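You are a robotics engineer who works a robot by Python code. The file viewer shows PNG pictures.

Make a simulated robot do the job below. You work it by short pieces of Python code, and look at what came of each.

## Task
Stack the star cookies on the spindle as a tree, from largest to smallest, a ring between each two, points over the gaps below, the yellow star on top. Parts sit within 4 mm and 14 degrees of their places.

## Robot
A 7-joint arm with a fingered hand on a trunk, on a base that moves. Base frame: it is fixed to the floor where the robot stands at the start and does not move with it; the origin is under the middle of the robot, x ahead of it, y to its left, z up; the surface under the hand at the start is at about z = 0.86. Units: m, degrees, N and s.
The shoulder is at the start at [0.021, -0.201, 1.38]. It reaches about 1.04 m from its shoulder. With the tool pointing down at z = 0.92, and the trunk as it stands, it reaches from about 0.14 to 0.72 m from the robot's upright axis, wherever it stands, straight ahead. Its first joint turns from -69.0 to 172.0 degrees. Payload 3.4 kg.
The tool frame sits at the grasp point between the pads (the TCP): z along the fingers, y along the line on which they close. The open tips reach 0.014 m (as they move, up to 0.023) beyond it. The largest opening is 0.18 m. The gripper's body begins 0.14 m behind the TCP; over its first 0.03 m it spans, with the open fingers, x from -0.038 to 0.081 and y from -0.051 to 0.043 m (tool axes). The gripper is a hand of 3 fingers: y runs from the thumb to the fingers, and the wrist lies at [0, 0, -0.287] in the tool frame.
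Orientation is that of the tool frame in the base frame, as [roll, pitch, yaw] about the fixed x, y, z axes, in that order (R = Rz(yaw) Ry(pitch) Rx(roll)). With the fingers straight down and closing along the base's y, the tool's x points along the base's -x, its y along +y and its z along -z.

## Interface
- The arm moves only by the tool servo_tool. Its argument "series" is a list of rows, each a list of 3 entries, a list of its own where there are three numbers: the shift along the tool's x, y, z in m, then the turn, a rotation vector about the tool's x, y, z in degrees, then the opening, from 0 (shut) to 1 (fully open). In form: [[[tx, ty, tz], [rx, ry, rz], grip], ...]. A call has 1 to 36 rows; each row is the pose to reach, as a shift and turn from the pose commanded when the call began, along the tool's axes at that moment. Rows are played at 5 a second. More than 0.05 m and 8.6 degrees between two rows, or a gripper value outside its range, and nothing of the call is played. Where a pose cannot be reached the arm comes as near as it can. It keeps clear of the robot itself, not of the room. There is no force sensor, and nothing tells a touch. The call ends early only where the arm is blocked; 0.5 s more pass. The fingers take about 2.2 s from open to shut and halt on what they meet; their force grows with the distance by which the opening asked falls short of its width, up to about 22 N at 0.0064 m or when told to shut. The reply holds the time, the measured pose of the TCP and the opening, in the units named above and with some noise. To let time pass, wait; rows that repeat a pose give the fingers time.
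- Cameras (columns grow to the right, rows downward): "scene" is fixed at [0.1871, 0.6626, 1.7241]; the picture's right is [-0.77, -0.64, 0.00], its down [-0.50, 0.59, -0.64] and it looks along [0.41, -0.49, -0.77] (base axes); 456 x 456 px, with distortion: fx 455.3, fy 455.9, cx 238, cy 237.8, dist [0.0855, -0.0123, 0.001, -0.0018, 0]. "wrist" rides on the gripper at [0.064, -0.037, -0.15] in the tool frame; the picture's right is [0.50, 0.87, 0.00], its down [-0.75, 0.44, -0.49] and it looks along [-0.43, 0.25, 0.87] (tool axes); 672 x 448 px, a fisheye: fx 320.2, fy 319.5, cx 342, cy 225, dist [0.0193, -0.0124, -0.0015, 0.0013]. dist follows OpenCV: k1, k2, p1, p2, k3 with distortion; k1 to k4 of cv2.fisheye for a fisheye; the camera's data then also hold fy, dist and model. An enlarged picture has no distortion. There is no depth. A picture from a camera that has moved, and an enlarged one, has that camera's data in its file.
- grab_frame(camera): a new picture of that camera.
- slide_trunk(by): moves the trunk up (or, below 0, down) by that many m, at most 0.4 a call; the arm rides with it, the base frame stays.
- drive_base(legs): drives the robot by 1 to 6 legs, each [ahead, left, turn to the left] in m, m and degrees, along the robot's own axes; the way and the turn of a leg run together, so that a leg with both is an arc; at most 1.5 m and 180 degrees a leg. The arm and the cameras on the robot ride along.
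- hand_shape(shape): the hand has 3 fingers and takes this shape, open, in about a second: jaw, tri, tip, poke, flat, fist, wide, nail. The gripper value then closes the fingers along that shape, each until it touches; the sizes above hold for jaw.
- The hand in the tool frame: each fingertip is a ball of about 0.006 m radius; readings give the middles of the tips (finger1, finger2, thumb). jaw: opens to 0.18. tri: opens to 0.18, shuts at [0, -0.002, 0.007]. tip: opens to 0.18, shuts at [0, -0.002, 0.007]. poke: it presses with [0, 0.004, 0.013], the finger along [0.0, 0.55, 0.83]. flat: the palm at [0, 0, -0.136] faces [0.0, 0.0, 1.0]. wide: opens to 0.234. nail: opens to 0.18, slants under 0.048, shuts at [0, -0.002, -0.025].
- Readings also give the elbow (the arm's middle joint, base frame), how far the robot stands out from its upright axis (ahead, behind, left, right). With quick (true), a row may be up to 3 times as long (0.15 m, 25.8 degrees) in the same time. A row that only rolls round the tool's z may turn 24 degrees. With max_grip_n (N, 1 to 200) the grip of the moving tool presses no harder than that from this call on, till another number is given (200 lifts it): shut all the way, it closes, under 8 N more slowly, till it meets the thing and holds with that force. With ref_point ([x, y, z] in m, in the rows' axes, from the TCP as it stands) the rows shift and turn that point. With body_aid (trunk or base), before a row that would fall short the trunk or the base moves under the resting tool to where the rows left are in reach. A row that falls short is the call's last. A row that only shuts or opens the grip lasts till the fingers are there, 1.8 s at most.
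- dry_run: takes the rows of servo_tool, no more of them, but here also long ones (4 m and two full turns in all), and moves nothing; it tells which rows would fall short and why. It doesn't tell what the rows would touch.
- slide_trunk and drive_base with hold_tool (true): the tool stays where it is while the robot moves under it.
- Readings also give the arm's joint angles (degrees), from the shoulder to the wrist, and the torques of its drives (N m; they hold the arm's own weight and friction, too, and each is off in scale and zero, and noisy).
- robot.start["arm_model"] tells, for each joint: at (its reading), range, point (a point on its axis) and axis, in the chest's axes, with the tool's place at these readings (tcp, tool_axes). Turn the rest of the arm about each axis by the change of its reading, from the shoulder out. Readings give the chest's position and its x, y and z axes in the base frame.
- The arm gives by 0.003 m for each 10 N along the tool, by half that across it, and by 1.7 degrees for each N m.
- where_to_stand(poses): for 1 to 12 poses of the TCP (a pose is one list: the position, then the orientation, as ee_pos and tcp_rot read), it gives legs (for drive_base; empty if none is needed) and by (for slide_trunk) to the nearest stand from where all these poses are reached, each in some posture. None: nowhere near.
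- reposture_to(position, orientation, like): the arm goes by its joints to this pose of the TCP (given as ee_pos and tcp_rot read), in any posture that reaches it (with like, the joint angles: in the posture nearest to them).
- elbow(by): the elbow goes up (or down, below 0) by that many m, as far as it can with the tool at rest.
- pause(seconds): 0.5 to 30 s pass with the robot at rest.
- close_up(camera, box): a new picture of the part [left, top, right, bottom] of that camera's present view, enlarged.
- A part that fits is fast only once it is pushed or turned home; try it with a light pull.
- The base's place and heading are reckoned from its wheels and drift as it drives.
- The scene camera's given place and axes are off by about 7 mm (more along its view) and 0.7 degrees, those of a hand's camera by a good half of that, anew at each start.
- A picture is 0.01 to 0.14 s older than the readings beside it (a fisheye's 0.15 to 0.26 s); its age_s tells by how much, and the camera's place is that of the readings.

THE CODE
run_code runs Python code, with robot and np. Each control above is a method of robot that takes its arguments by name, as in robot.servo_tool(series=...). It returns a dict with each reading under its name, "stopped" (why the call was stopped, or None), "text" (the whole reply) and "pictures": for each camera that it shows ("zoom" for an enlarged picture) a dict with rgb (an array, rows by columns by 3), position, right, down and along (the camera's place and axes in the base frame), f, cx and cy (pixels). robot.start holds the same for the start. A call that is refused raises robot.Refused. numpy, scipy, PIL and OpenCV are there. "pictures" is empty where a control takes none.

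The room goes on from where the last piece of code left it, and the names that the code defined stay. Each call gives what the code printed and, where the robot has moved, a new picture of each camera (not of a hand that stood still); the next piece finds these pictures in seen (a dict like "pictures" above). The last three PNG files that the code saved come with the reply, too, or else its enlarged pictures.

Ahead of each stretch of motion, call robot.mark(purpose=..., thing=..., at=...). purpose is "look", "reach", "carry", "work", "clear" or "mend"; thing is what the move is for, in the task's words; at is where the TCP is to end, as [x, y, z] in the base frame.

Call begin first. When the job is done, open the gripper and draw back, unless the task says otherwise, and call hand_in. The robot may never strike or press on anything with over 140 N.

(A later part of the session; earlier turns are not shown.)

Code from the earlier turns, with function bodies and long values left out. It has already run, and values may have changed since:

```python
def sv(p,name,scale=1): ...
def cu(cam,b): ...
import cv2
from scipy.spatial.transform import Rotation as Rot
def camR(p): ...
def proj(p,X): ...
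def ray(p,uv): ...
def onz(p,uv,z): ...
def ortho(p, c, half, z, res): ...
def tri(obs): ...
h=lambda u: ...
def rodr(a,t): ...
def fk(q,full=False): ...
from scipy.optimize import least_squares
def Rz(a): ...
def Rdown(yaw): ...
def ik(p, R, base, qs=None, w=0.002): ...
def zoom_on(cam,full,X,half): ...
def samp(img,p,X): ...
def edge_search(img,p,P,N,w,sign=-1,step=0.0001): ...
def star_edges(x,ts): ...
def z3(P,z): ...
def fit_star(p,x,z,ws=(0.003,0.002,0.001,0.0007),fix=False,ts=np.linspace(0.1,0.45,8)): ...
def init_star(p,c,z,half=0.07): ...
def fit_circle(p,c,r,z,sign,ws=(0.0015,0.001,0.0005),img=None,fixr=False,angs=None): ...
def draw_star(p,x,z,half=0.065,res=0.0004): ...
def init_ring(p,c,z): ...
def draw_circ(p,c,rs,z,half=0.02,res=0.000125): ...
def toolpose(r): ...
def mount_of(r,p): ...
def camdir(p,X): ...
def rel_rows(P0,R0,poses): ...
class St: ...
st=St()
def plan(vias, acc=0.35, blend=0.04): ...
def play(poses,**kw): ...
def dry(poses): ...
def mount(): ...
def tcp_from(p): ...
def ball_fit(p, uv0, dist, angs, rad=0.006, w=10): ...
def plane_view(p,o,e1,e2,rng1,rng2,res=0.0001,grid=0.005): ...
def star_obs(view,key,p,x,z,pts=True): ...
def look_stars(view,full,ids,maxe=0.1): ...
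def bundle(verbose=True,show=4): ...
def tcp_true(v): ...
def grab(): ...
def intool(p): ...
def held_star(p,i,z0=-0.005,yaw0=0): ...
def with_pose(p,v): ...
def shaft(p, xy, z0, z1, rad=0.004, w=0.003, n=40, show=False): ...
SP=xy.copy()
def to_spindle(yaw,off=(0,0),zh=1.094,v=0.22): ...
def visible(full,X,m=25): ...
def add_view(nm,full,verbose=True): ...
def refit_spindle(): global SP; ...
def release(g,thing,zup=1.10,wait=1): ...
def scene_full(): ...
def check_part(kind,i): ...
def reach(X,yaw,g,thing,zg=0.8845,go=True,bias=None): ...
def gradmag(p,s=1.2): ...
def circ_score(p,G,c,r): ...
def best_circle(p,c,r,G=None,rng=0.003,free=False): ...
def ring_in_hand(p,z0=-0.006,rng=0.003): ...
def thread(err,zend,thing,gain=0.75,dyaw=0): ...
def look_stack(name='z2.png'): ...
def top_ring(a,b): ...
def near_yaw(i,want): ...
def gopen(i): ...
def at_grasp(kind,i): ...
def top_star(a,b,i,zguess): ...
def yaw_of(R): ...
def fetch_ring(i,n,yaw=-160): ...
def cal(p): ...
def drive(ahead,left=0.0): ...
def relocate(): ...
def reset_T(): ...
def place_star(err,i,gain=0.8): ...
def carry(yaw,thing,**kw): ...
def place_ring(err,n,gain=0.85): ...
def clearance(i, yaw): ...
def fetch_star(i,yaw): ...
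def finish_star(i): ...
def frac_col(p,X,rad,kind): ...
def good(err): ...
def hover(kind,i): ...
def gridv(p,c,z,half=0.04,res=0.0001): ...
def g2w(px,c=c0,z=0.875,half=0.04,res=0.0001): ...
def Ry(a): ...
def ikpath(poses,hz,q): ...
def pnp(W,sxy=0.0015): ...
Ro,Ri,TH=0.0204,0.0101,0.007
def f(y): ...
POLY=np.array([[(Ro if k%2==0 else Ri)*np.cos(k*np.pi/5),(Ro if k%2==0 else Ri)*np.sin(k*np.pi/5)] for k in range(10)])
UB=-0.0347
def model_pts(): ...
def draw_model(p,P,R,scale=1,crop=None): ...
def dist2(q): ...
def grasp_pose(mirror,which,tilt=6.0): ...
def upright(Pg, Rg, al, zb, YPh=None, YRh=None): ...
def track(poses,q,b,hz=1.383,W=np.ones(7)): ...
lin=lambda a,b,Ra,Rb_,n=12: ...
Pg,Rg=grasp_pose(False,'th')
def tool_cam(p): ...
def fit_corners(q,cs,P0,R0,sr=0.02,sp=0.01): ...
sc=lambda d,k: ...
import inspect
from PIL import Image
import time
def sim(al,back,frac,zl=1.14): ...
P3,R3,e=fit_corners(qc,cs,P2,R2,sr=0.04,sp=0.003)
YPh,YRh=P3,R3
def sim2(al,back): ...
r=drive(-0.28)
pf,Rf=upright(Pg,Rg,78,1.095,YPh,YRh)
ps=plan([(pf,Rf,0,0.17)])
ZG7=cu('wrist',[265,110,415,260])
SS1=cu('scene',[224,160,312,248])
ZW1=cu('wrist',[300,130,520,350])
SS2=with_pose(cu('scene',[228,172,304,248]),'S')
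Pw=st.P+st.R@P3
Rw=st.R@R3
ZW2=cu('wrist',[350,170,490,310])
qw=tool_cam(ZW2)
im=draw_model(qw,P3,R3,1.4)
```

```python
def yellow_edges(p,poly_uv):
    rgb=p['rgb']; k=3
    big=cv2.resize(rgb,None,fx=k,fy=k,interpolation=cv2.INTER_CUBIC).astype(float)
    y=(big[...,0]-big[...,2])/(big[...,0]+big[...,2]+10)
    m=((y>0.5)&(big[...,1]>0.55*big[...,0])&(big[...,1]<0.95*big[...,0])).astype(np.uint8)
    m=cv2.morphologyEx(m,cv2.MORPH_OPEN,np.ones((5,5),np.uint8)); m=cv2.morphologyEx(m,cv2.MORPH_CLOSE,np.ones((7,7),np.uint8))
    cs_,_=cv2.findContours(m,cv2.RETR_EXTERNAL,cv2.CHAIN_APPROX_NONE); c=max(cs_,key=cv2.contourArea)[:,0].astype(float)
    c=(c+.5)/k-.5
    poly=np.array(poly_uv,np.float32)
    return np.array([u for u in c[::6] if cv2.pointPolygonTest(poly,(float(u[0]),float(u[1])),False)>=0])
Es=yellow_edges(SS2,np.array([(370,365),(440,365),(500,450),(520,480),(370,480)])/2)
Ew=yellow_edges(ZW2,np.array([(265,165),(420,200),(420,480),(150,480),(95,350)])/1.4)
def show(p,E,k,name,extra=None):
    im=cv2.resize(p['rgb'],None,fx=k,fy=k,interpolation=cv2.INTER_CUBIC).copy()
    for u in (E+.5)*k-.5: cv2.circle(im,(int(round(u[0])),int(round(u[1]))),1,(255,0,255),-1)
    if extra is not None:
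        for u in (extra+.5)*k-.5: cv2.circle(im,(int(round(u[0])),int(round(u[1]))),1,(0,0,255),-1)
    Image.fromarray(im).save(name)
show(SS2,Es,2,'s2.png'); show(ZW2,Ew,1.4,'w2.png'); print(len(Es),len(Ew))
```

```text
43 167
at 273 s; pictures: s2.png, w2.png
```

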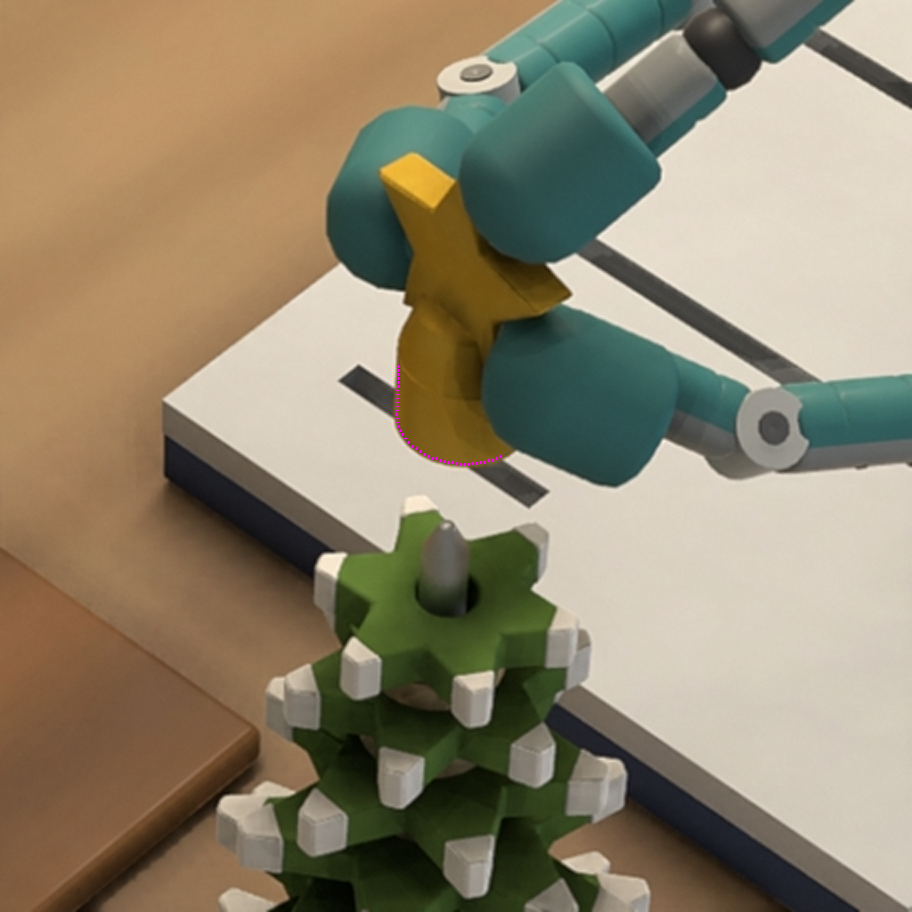

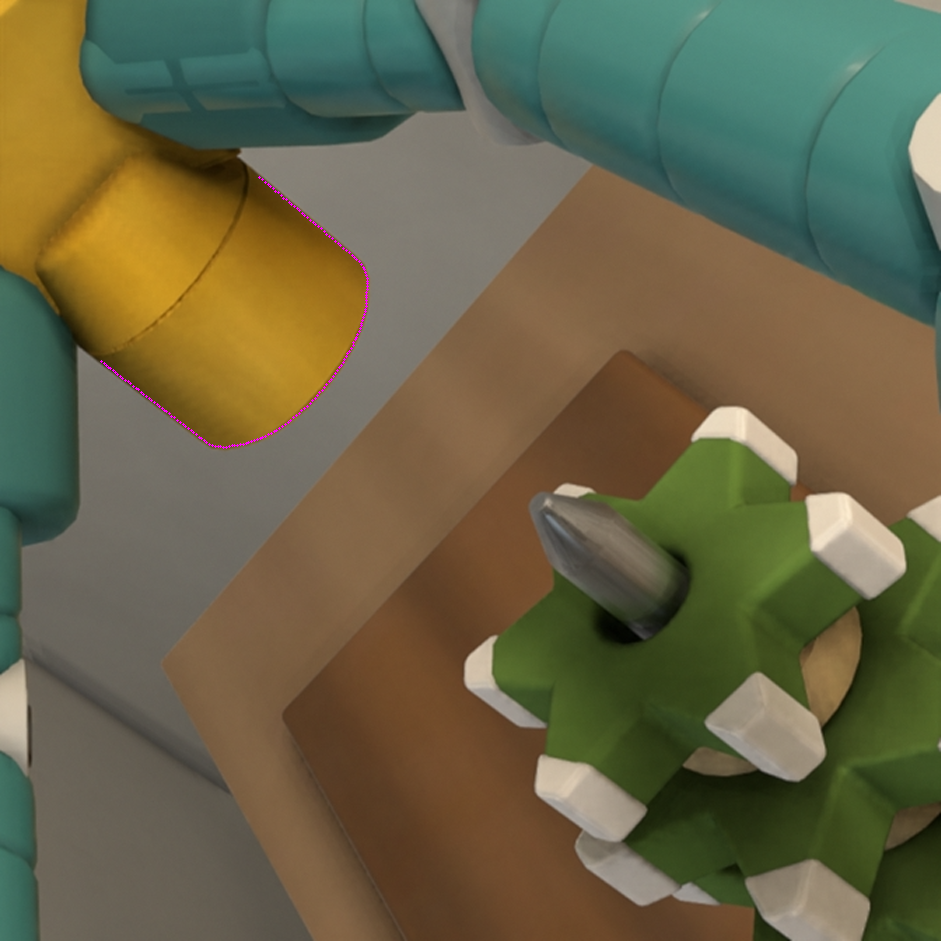

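```python
from scipy.spatial import ConvexHull
A_=np.linspace(0,2*np.pi,120,endpoint=False)
def cyl_pts(u0,u1,r_): return np.vstack([np.c_[np.full(120,u),r_*np.cos(A_),r_*np.sin(A_)] for u in (u0,u1)])
def hull_d(uv,E):
    h=ConvexHull(uv); return (E@h.equations[:,:2].T+h.equations[:,2]).max(1)
def px(v,k): return (np.array(v,float)+.5)/k-.5
def jointfit(S,Es,cS,W,Ew,tipW,shW,G,cG,Pin,Rin,fixgeo=None,verbose=True):
    qw=tool_cam(W); qg=tool_cam(G)
    def unpack(y):
        Tp=st.P+y[0:3]; TR=Rot.from_rotvec(y[3:6]).as_matrix()@st.R
        Ph=Pin+y[6:9]; Rh=Rot.from_rotvec(y[9:12]).as_matrix()@Rin
        return Tp,TR,Ph,Rh
    g0=np.array([0.0112,UB,1.0,TH]) if fixgeo is None else fixgeo
    gs=np.array([0.001,0.002,0.03,0.001]) if fixgeo is None else np.array([1e-4,2e-4,0.003,1e-4])
    def f(y,parts=False):
        Tp,TR,Ph,Rh=unpack(y); rs,ub,s_,th=g0+y[12:16]; Pw=Tp+TR@Ph; Rw=TR@Rh
        o={'prior':np.r_[y[:3]/0.005,y[3:6]/0.008,y[6:9]/0.003,y[9:12]/0.06,y[12:16]/gs]}
        C=cyl_pts(ub,ub+0.016,rs)
        o['Es']=(hull_d(proj(S,Pw+C@Rw.T),Es)+0.4)/1.2
        o['Ew']=(hull_d(proj(qw,Ph+C@Rh.T),Ew)+0.7)/3
        o['cS']=np.concatenate([(proj(S,Pw+Rw@np.r_[POLY[k]*s_,sg*th/2])-uv)/1.2 for (k,sg),uv in cS.items()])
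        o['cG']=np.concatenate([(proj(qg,Ph+Rh@np.r_[POLY[k]*s_,sg*th/2])-uv)/2.5 for (k,sg),uv in cG.items()])
        w=lambda X:proj(qw,(X-Tp)@TR)
        if tipW is not None: o['tip']=(w(np.r_[SP,1.0672])-tipW)/2
        if shW is not None:
            Cs=np.vstack([np.c_[SP[0]+0.0039*np.cos(A_),SP[1]+0.0039*np.sin(A_),np.full(120,z)] for z in (1.04,1.07)])
            o['sh']=hull_d(w(Cs),shW)/1.5
        return o if parts else np.concatenate(list(o.values()))
    s=least_squares(f,np.zeros(16),x_scale=1e-3,loss='soft_l1'); y=s.x
    Tp,TR,Ph,Rh=unpack(y); geo=g0+y[12:16]; Pw=Tp+TR@Ph; Rw=TR@Rh; B=Pw+Rw@[geo[1],0,0]
    if verbose:
        for k,v in f(y,True).items(): print(k,np.sqrt(np.mean(v**2)).round(2),np.abs(v).max().round(2))
        print('dT',(y[:3]*1e3).round(1),'dR',np.degrees(y[3:6]).round(2),'dPh',(y[6:9]*1e3).round(1),'dRh',np.degrees(y[9:12]).round(1),'geo',geo.round(4))
        print('socket bottom',B.round(4),'off mm',((B[:2]-SP)*1e3).round(2),'axis',Rw[:,0].round(3))
    return dict(Tp=Tp,TR=TR,Ph=Ph,Rh=Rh,geo=geo,B=B,Pw=Pw,Rw=Rw)
cS={(8,-1):px((381,172),2),(8,1):px((413,152),2),(2,-1):px((538,316),2),(2,1):px((571,293),2),(9,-1):px((433,209),2),(9,1):px((457,181),2)}
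cS.pop((9,1))
cG={(2,1):px((313,575),1.3),(8,1):px((587,268),1.3),(9,1):px((473,373),1.3),(6,1):px((708,479),1.3),(3,1):px((452,561),1.3),(8,-1):px((579,250),1.3),(9,-1):px((464,342),1.3),(2,-1):px((314,548),1.3)}
shW=px([(615,510),(650,537),(680,561),(570,580),(600,604),(636,634)],1.4)
J=jointfit(SS2,Es,cS,ZW2,Ew,px((541,502),1.4),shW,ZG7,cG,P3,R3)
def drawJ(J,S,W):
    rs,ub,s_,th=J['geo']; M=np.vstack([cyl_pts(ub,ub+0.016,rs)[::3],cyl_pts(ub,ub,0.0048)[::6]]+[np.c_[np.linspace(POLY[k],POLY[(k+1)%10],8)*s_,np.full(8,sg*th/2)] for k in range(10) for sg in (1,-1)])
    X=np.vstack([np.c_[SP[0]+0.0039*np.cos(A_[::5]),SP[1]+0.0039*np.sin(A_[::5]),np.full(24,z)] for z in (1.0515,1.06)]+[np.r_[SP,1.0672]]+[np.r_[SP+0.022*np.array([np.cos(a),np.sin(a)]),1.0515] for a in np.radians(-159+60*np.arange(6))])
    show(S,proj(S,J['Pw']+M@J['Rw'].T),2,'s2.png',proj(S,X))
    qw=tool_cam(W); show(W,proj(qw,J['Ph']+M@J['Rh'].T),1.4,'w2.png',proj(qw,(X-J['Tp'])@J['TR']))
drawJ(J,SS2,ZW2)
```

```text
prior 0.69 1.38
Es 0.16 0.59
Ew 0.21 0.57
cS 0.82 2.3
cG 0.66 2.1
tip 0.71 1.01
sh 0.62 1.05
dT [-3.   5.6  1.2] dR [-0.6   0.63 -0.02] dPh [ 0.9 -0.5 -2.9] dRh [0.5 2.4 0.5] geo [ 0.0107 -0.0339  0.9852  0.0066]
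socket bottom [0.5286 0.161  1.0975] off mm [-3.55  2.79] axis [ 0.014 -0.007  1.   ]
at 273 s; pictures: s2.png, w2.png
```

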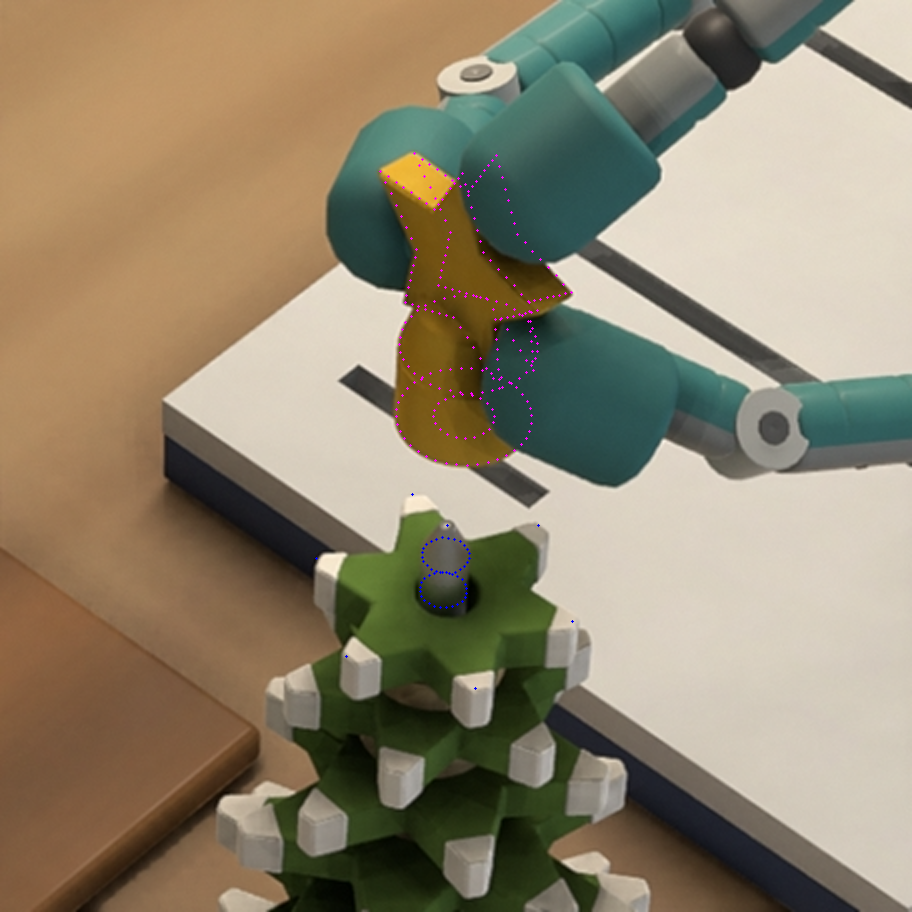

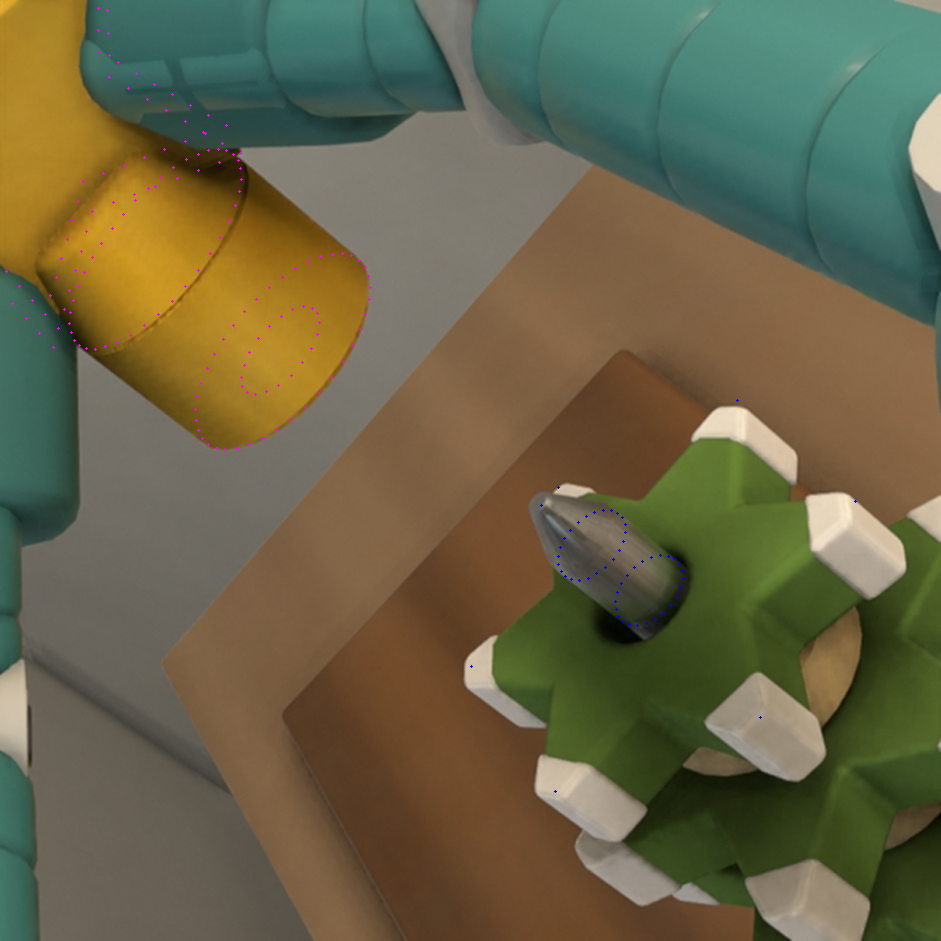

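```python
def goal(J,zb,gain=1.0,rot=True):
    ax=J['Rw'][:,0]; dR=Rot.from_rotvec(np.cross(ax,[0,0,1])*(1 if rot else 0)).as_matrix()
    Bt=np.r_[J['B'][:2]+gain*(SP-J['B'][:2]),zb]
    Tn=Bt+dR@(J['Tp']-J['B'])
    return st.P+(Tn-J['Tp']), dR@st.R
p_,R_=goal(J,1.0705)
print(p_-st.P)
ps=plan([(np.r_[p_[:2],p_[2]+0.012],R_,0,0.05,0.006),(p_,R_,0,0.03)])
play(ps)
time.sleep(1.0)
SS3=with_pose(cu('scene',[228,172,304,248]),'S'); ZW3=cu('wrist',[350,170,490,310]); ZG8=cu('wrist',[265,110,415,260])
Es3=yellow_edges(SS3,np.array([(360,470),(430,470),(490,560),(510,600),(360,600)])/2)
Ew3=yellow_edges(ZW3,np.array([(265,165),(420,200),(420,480),(150,480),(95,350)])/1.4)
show(SS3,Es3,2,'s2.png'); show(ZW3,Ew3,1.4,'w2.png')
Image.fromarray(draw_model(tool_cam(ZG8),J['Ph'],J['Rh'],1.3)).save('m.png')
```

```text
[ 0.00305531 -0.00253746 -0.02706477]
4 rows t 273.8 stopped None pos [0.5262 0.1524 1.1043] err mm [-0.2  1.1  0.3] rot [-90.5, -11.1, -17.1] gap 0.0218
  tips [[0.0184, 0.0106, 0.0077], [-0.0101, 0.0064, 0.0056], [-0.0003, -0.0136, 0.0058]] q [70.7, 45.5, -123.4, 106.6, -39.2, -81.6, -62.5] elbow [0.7021, -0.2806, 1.2946]
  EXTRA {"joints allow a turn about the tool's z of": [340.0, -120.0]}
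at 274 s; pictures: scene, wrist, s2.png, w2.png, m.png
```

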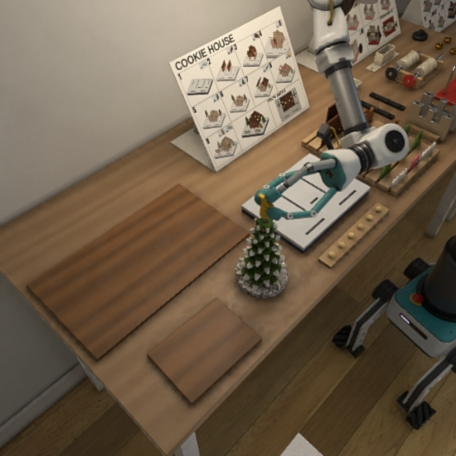

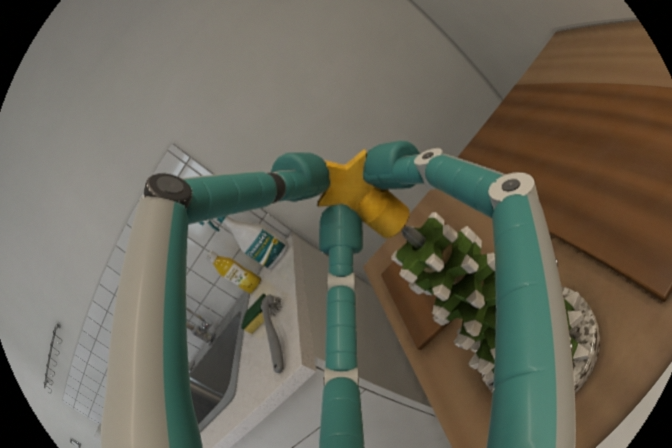

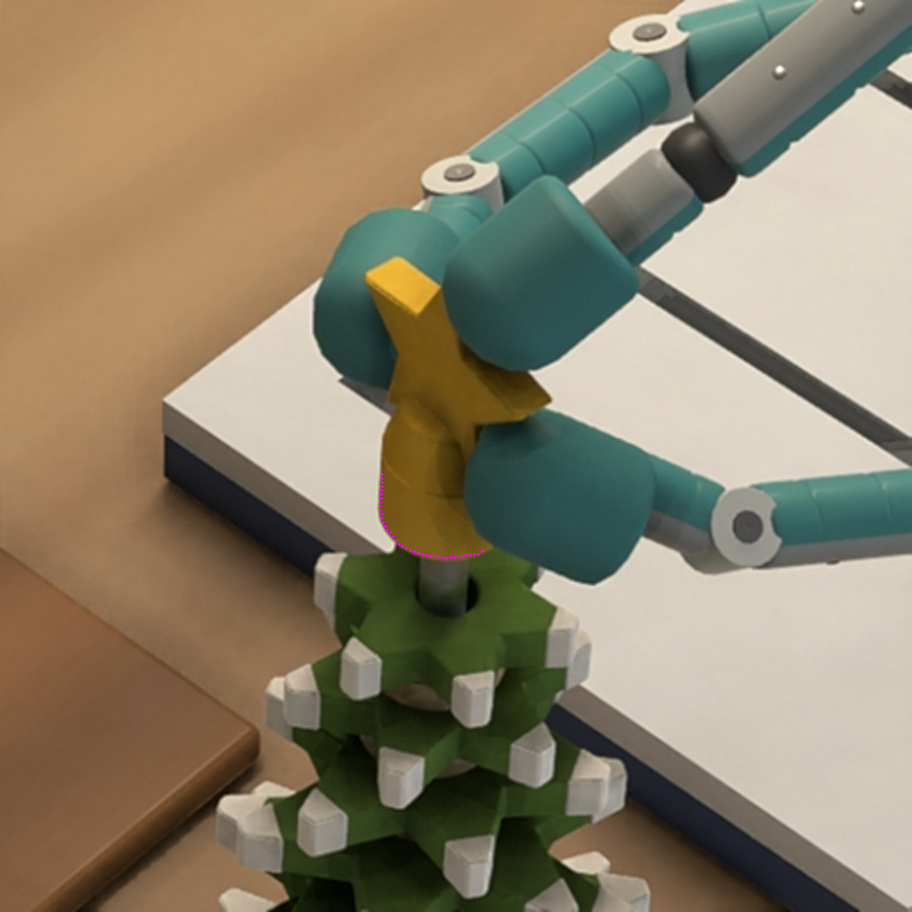

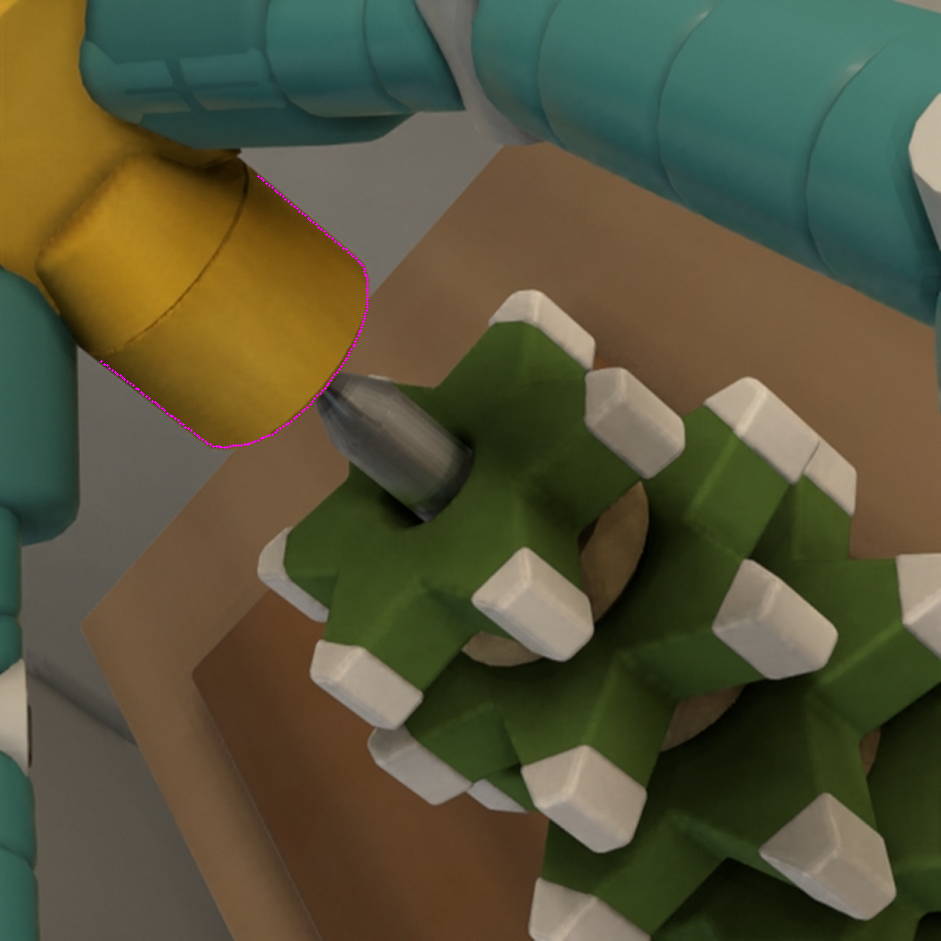

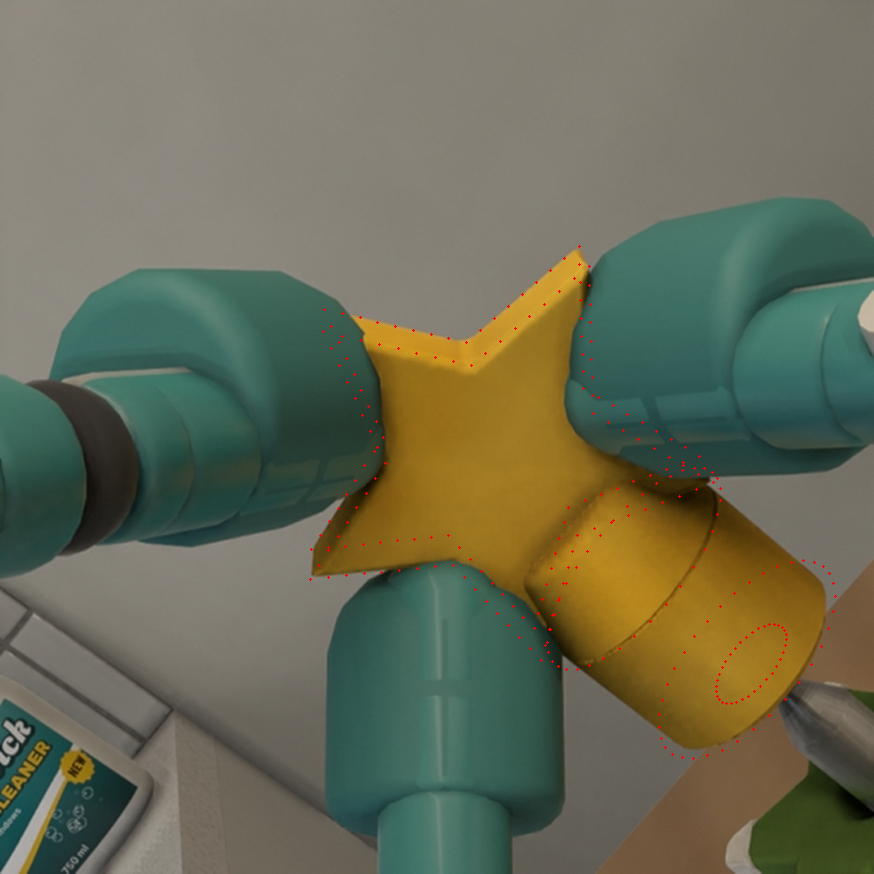

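```python
qw2=tool_cam(ZW2); Wc=dict(qw2); Wc['position']=J['Tp']+J['TR']@qw2['position']
for k in ('right','down','along'): Wc[k]=J['TR']@qw2[k]
LM=[onz(Wc,px(u,1.4),1.052) for u in [(760,674),(806,503),(692,440)]]
print(np.round(LM,4))
LW=[px(u,1.4) for u in [(526,549),(586,377),(489,324)]]
src=inspect.getsource(jointfit).replace("if tipW is not None: o['tip']=(w(np.r_[SP,1.0672])-tipW)/2","if tipW is not None: o['tip']=np.concatenate([(w(np.array(X))-u)/3 for X,u in tipW])").replace('def jointfit','def jointfit2')
exec(src)
cS3={(8,-1):px((366,276),2),(8,1):px((398,257),2),(2,-1):px((519,420),2),(2,1):px((551,399),2),(9,-1):px((418,314),2)}
shW3=px([(400,390),(435,420),(468,449),(350,461),(385,490),(419,517)],1.4)
J3=jointfit2(SS3,Es3,cS3,ZW3,Ew3,list(zip(LM,LW)),shW3,ZG8,cG,J['Ph'],J['Rh'],fixgeo=J['geo'])
drawJ(J3,SS3,ZW3)
```

```text
[[0.5317 0.1392 1.052 ]
 [0.5469 0.1485 1.052 ]
 [0.5469 0.1669 1.052 ]]
prior 0.51 1.35
Es 0.24 0.5
Ew 0.23 0.71
cS 0.5 1.29
cG 0.69 2.25
tip 0.27 0.5
sh 0.41 0.78
dT [-3.2  6.7  2.2] dR [-0.5   0.34  0.01] dPh [ 0.1 -0.  -0.2] dRh [-0.2 -0.   0. ] geo [ 0.0107 -0.0339  0.9848  0.0066]
socket bottom [0.5321 0.1591 1.0716] off mm [-0.05  0.87] axis [-0.004  0.002  1.   ]
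at 274 s; pictures: s2.png, w2.png
```

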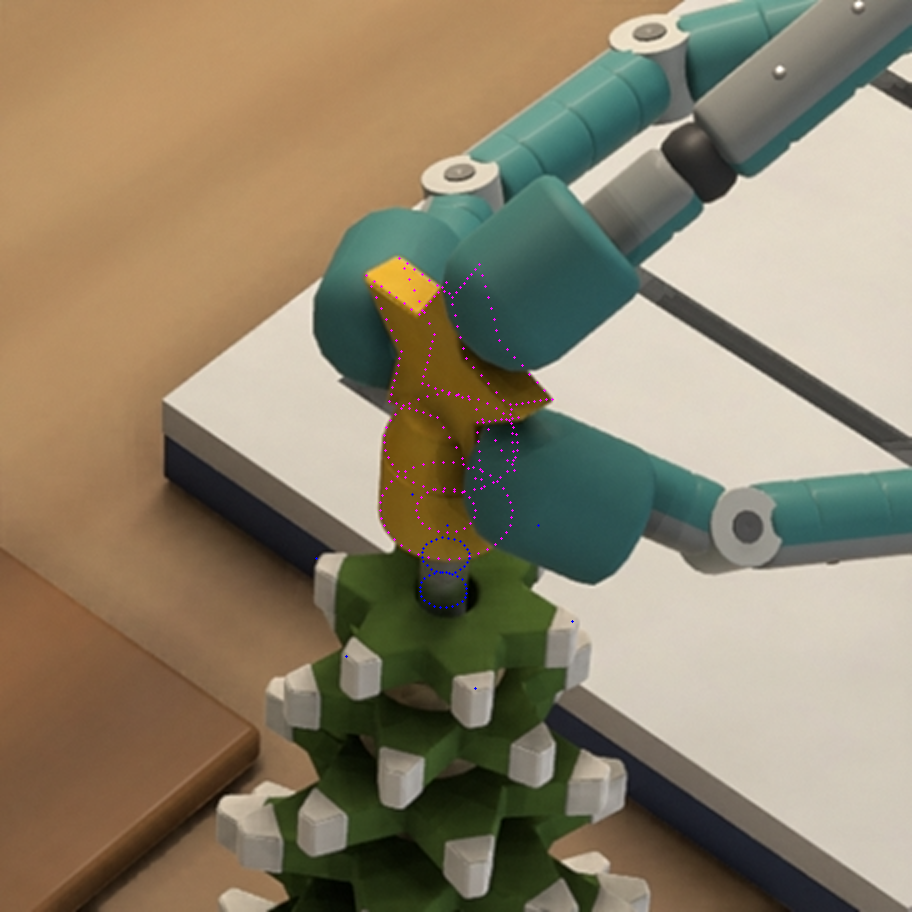

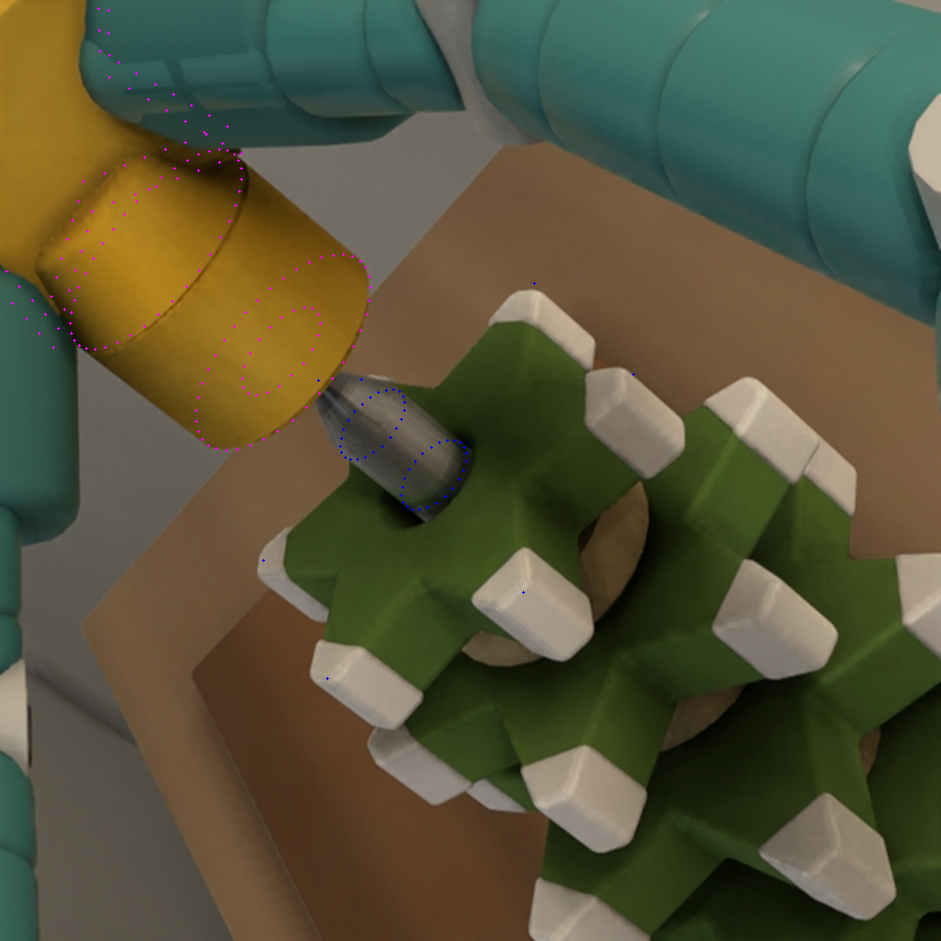

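```python
p_,R_=goal(J3,1.0522,rot=False)
print(p_-st.P)
robot.mark(purpose='carry',thing='yellow star',at=[float(v) for v in p_.round(4)])
ps=plan([(np.r_[p_[:2],st.P[2]-0.005],R_,0,0.02,0.002),(p_,R_,0,0.018)])
play(ps)
time.sleep(1.0)
SS4=with_pose(cu('scene',[228,172,304,248]),'S'); ZW4=cu('wrist',[350,170,490,310]); ZG9=cu('wrist',[265,110,415,260])
sv(SS4,'s2.png',2); sv(ZW4,'w2.png',1.4)
Image.fromarray(draw_model(tool_cam(ZG9),J['Ph'],J['Rh'],1.3)).save('m.png')
print(st.last['joint torques'])
```

```text
[ 4.71294838e-05 -8.74086876e-04 -1.94356464e-02]
6 rows t 275.7 stopped None pos [0.5251 0.1526 1.0856] err mm [-1.4  2.2  1. ] rot [-90.6, -11.1, -17.1] gap 0.0182
  tips [[0.0147, 0.0068, 0.007], [-0.0084, 0.0036, 0.0047], [-0.0003, -0.0097, 0.0053]] q [68.8, 44.5, -123.5, 104.1, -40.3, -81.8, -61.1] elbow [0.6953, -0.2779, 1.2785]
  EXTRA {"joints allow a turn about the tool's z of": [340.0, -120.0]}
[17.54, 1.92, 6.34, 4.21, -0.53, -0.22, 0.31]
at 276 s; pictures: scene, wrist, s2.png, w2.png, m.png
```

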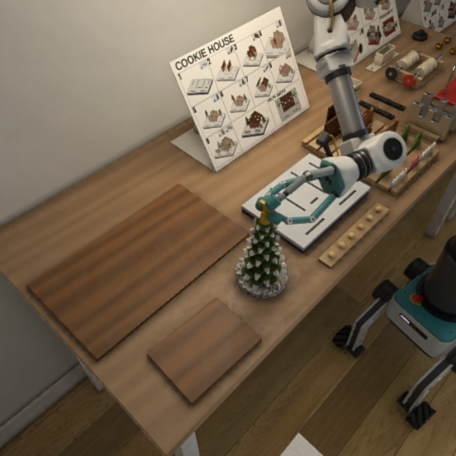

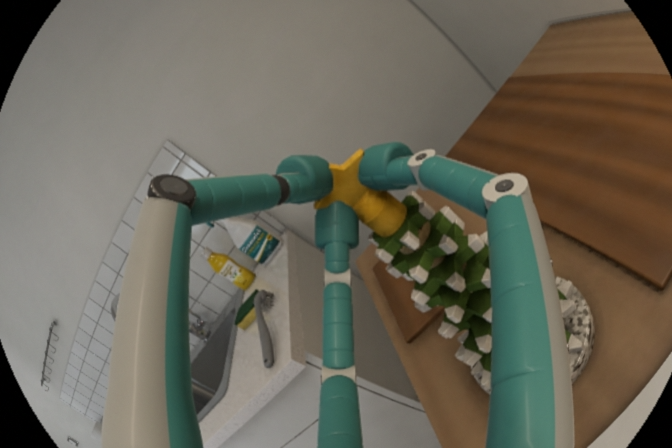

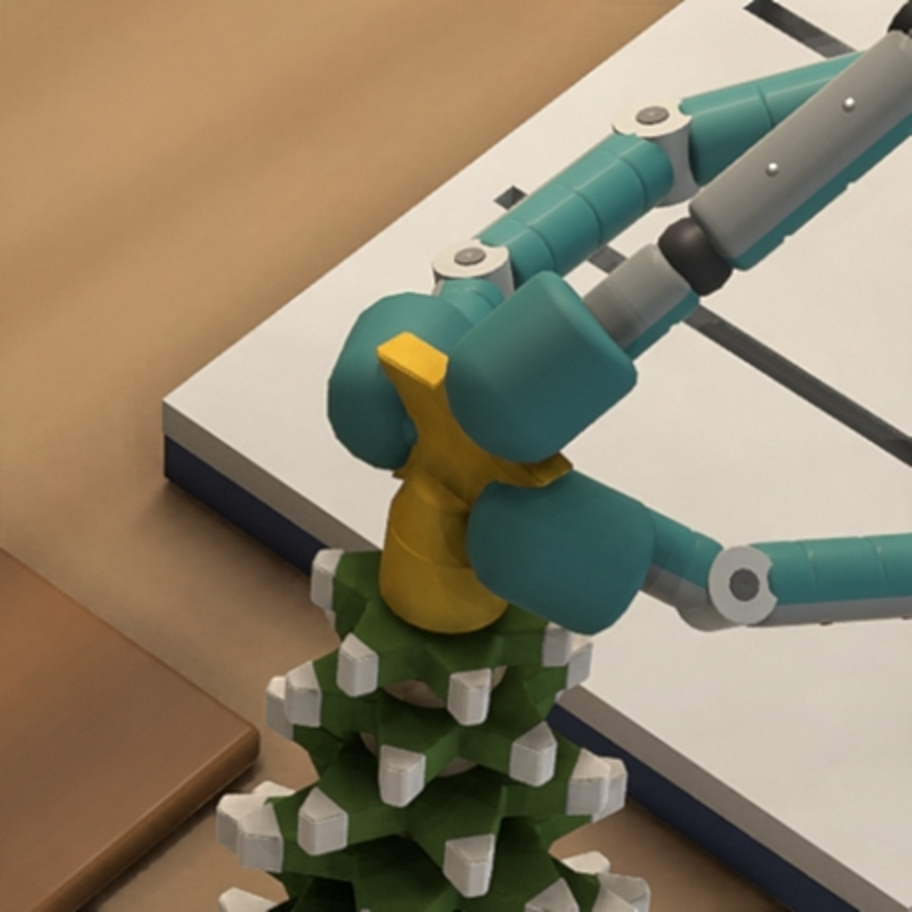

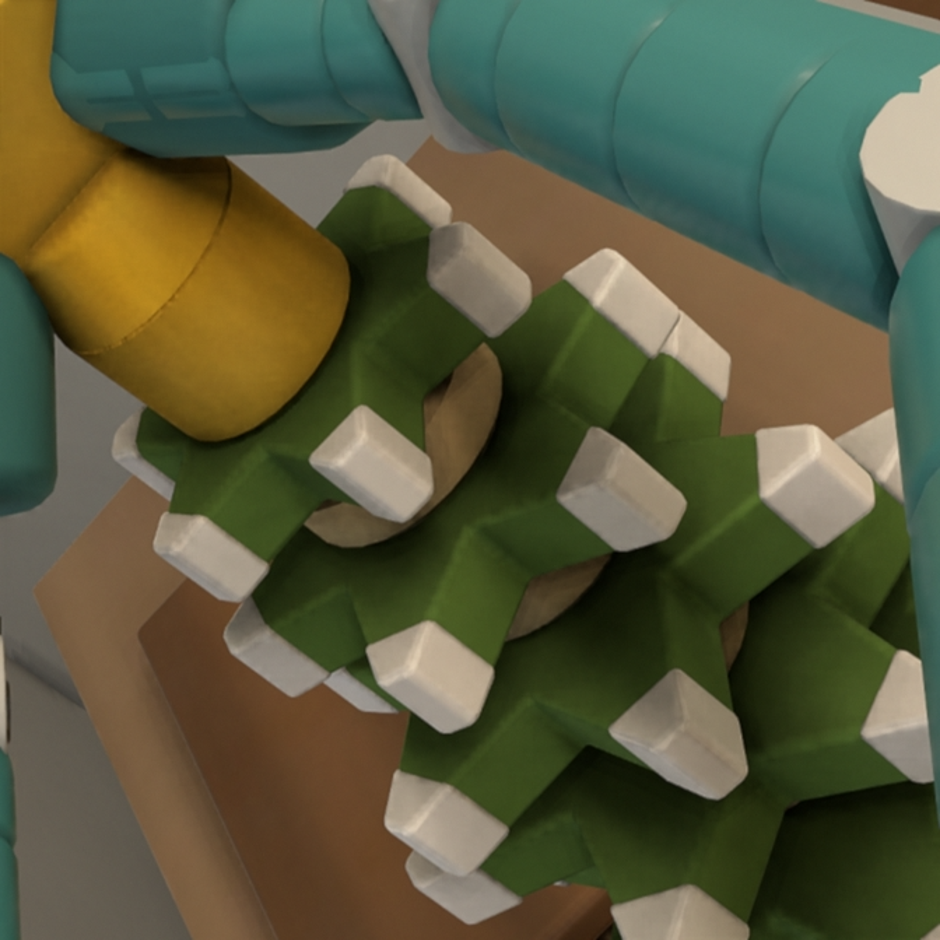

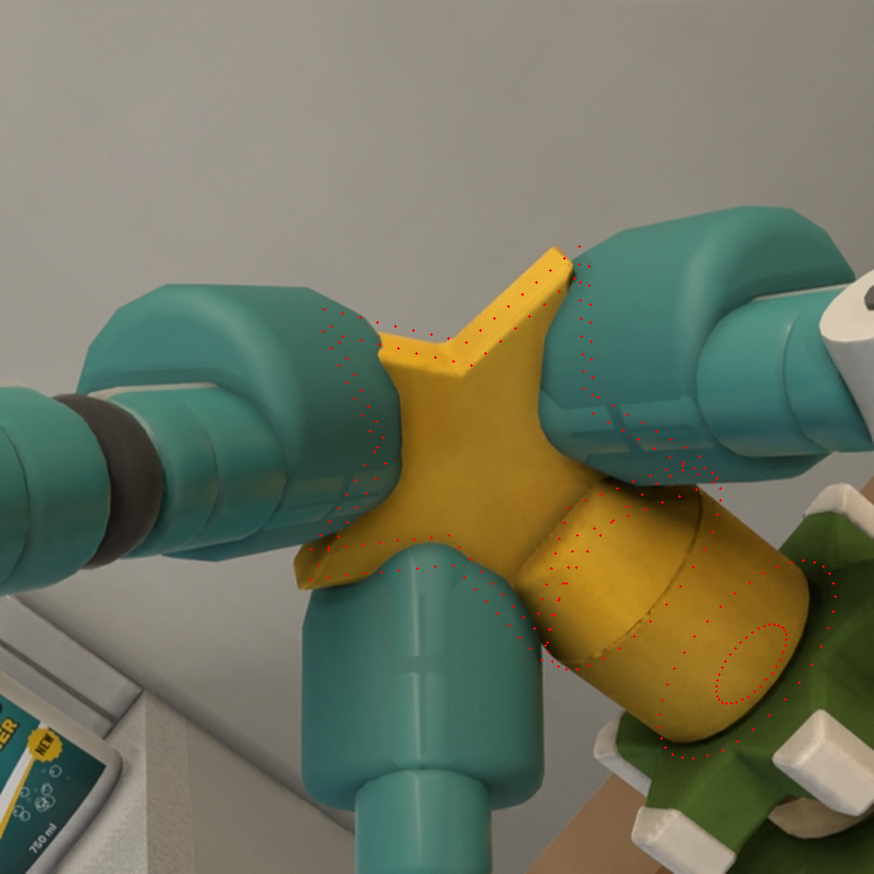

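```python
pend=st.P-st.R[:,2]*0.13+[0,0,0.05]
robot.mark(purpose='clear',thing='yellow star',at=[float(v) for v in pend.round(4)])
play([(st.P,st.R,0.26)])
SS5=with_pose(cu('scene',[228,172,304,248]),'S'); ZG10=cu('wrist',[265,100,435,270])
sv(SS5,'s2.png',2); sv(ZG10,'m.png',1.3)
```

```text
1 rows t 277.4 stopped None pos [0.5248 0.1524 1.0856] err mm [-1.7  2.   1. ] rot [-90.6, -11.1, -17.1] gap 0.0464
  tips [[0.0264, 0.0143, 0.0067], [-0.0262, 0.0153, 0.0072], [0.0004, -0.0299, 0.0062]] q [68.8, 44.5, -123.5, 104.2, -40.3, -81.7, -61.0] elbow [0.6953, -0.2779, 1.2785]
  EXTRA {"joints allow a turn about the tool's z of": [340.0, -120.0]}
at 277 s; pictures: scene, wrist, s2.png, m.png
```

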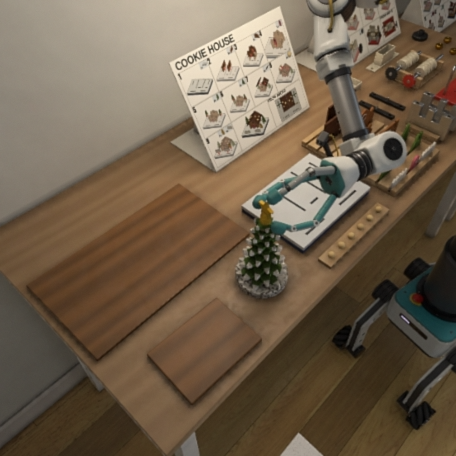

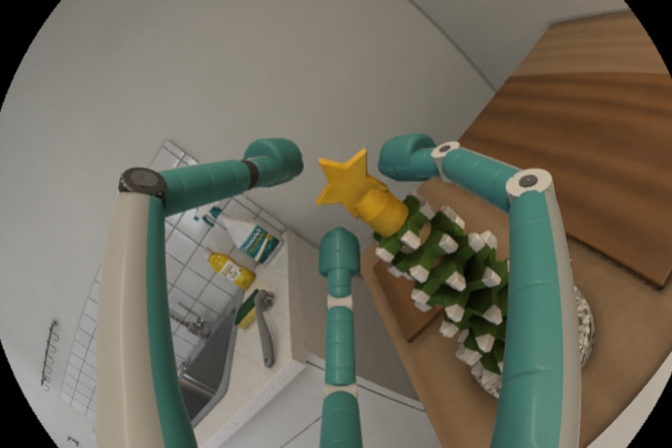

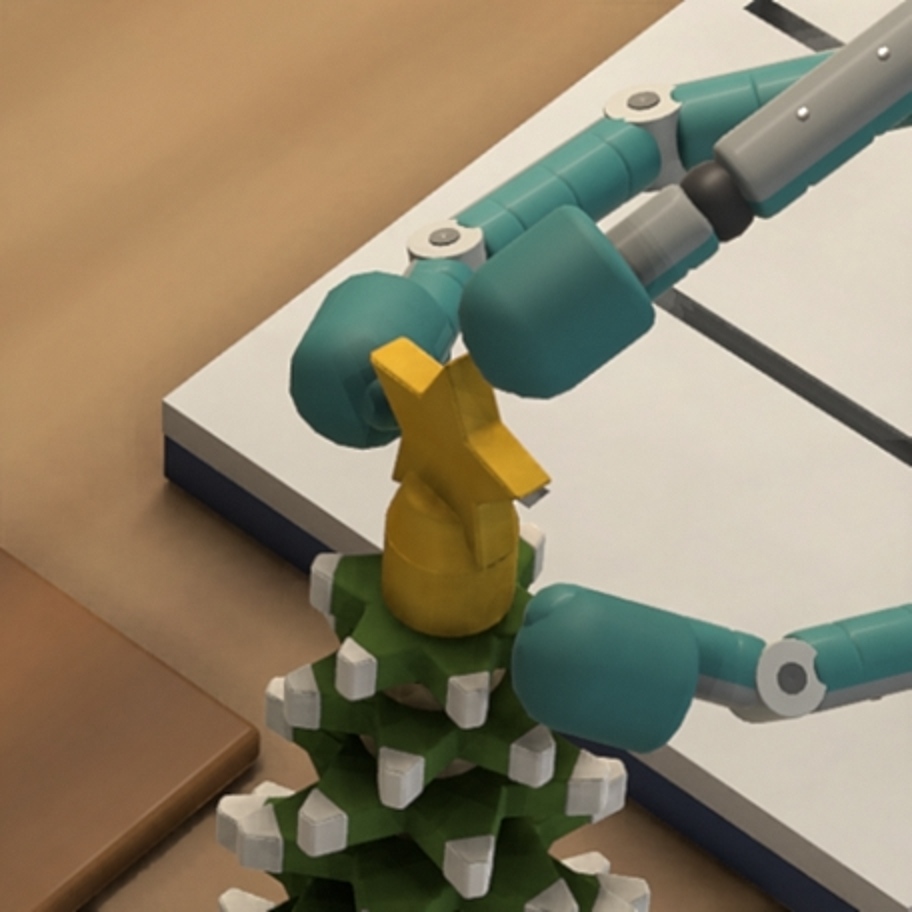

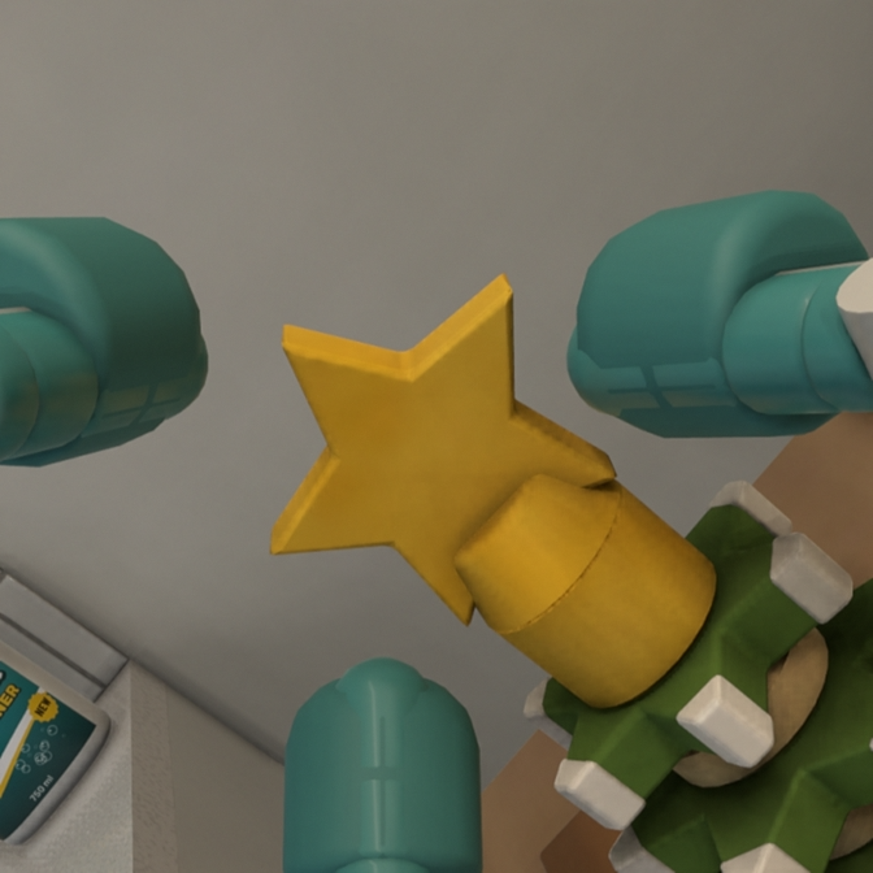

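```python
ps=plan([(st.P-st.R[:,2]*0.055+[0,0,0.003],st.R,0.28,0.08,0.015),(pend,st.R,0.6,0.15)])
d=robot.dry_run(series=rel_rows(st.P,st.R,ps)); print(d['text'][:200])
if 'every row is in reach' in d['text']:
    play(ps)
    time.sleep(1.5)
    SF=with_pose(cu('scene',[208,190,320,302]),'S'); sv(SF,'sf.png',2)
    SF2=with_pose(cu('scene',[228,172,304,248]),'S'); sv(SF2,'s2.png',2)
    WF=cu('wrist',[310,130,530,350]); sv(WF,'wf.png',1.5)
```

```text
every row is in reach
fingertips at the last pose, as now bent (base frame): [[0.515, 0.026, 1.127], [0.467, 0.042, 1.116], [0.483, 0.037, 1.165]]
9 rows t 279.9 stopped None pos [0.4861 0.0277 1.136 ] err mm [-1.4  1.3  0.6] rot [-90.6, -11.1, -17.1] gap 0.1073
  tips [[0.0522, 0.03, 0.0071], [-0.0517, 0.0299, 0.0067], [0.0003, -0.0602, 0.0074]] q [61.3, 52.4, -121.6, 126.3, -49.1, -94.5, -74.0] elbow [0.7169, -0.3378, 1.2675]
  EXTRA {"joints allow a turn about the tool's z of": [260.0, -110.0]}
at 280 s; pictures: scene, wrist, sf.png, s2.png, wf.png
```

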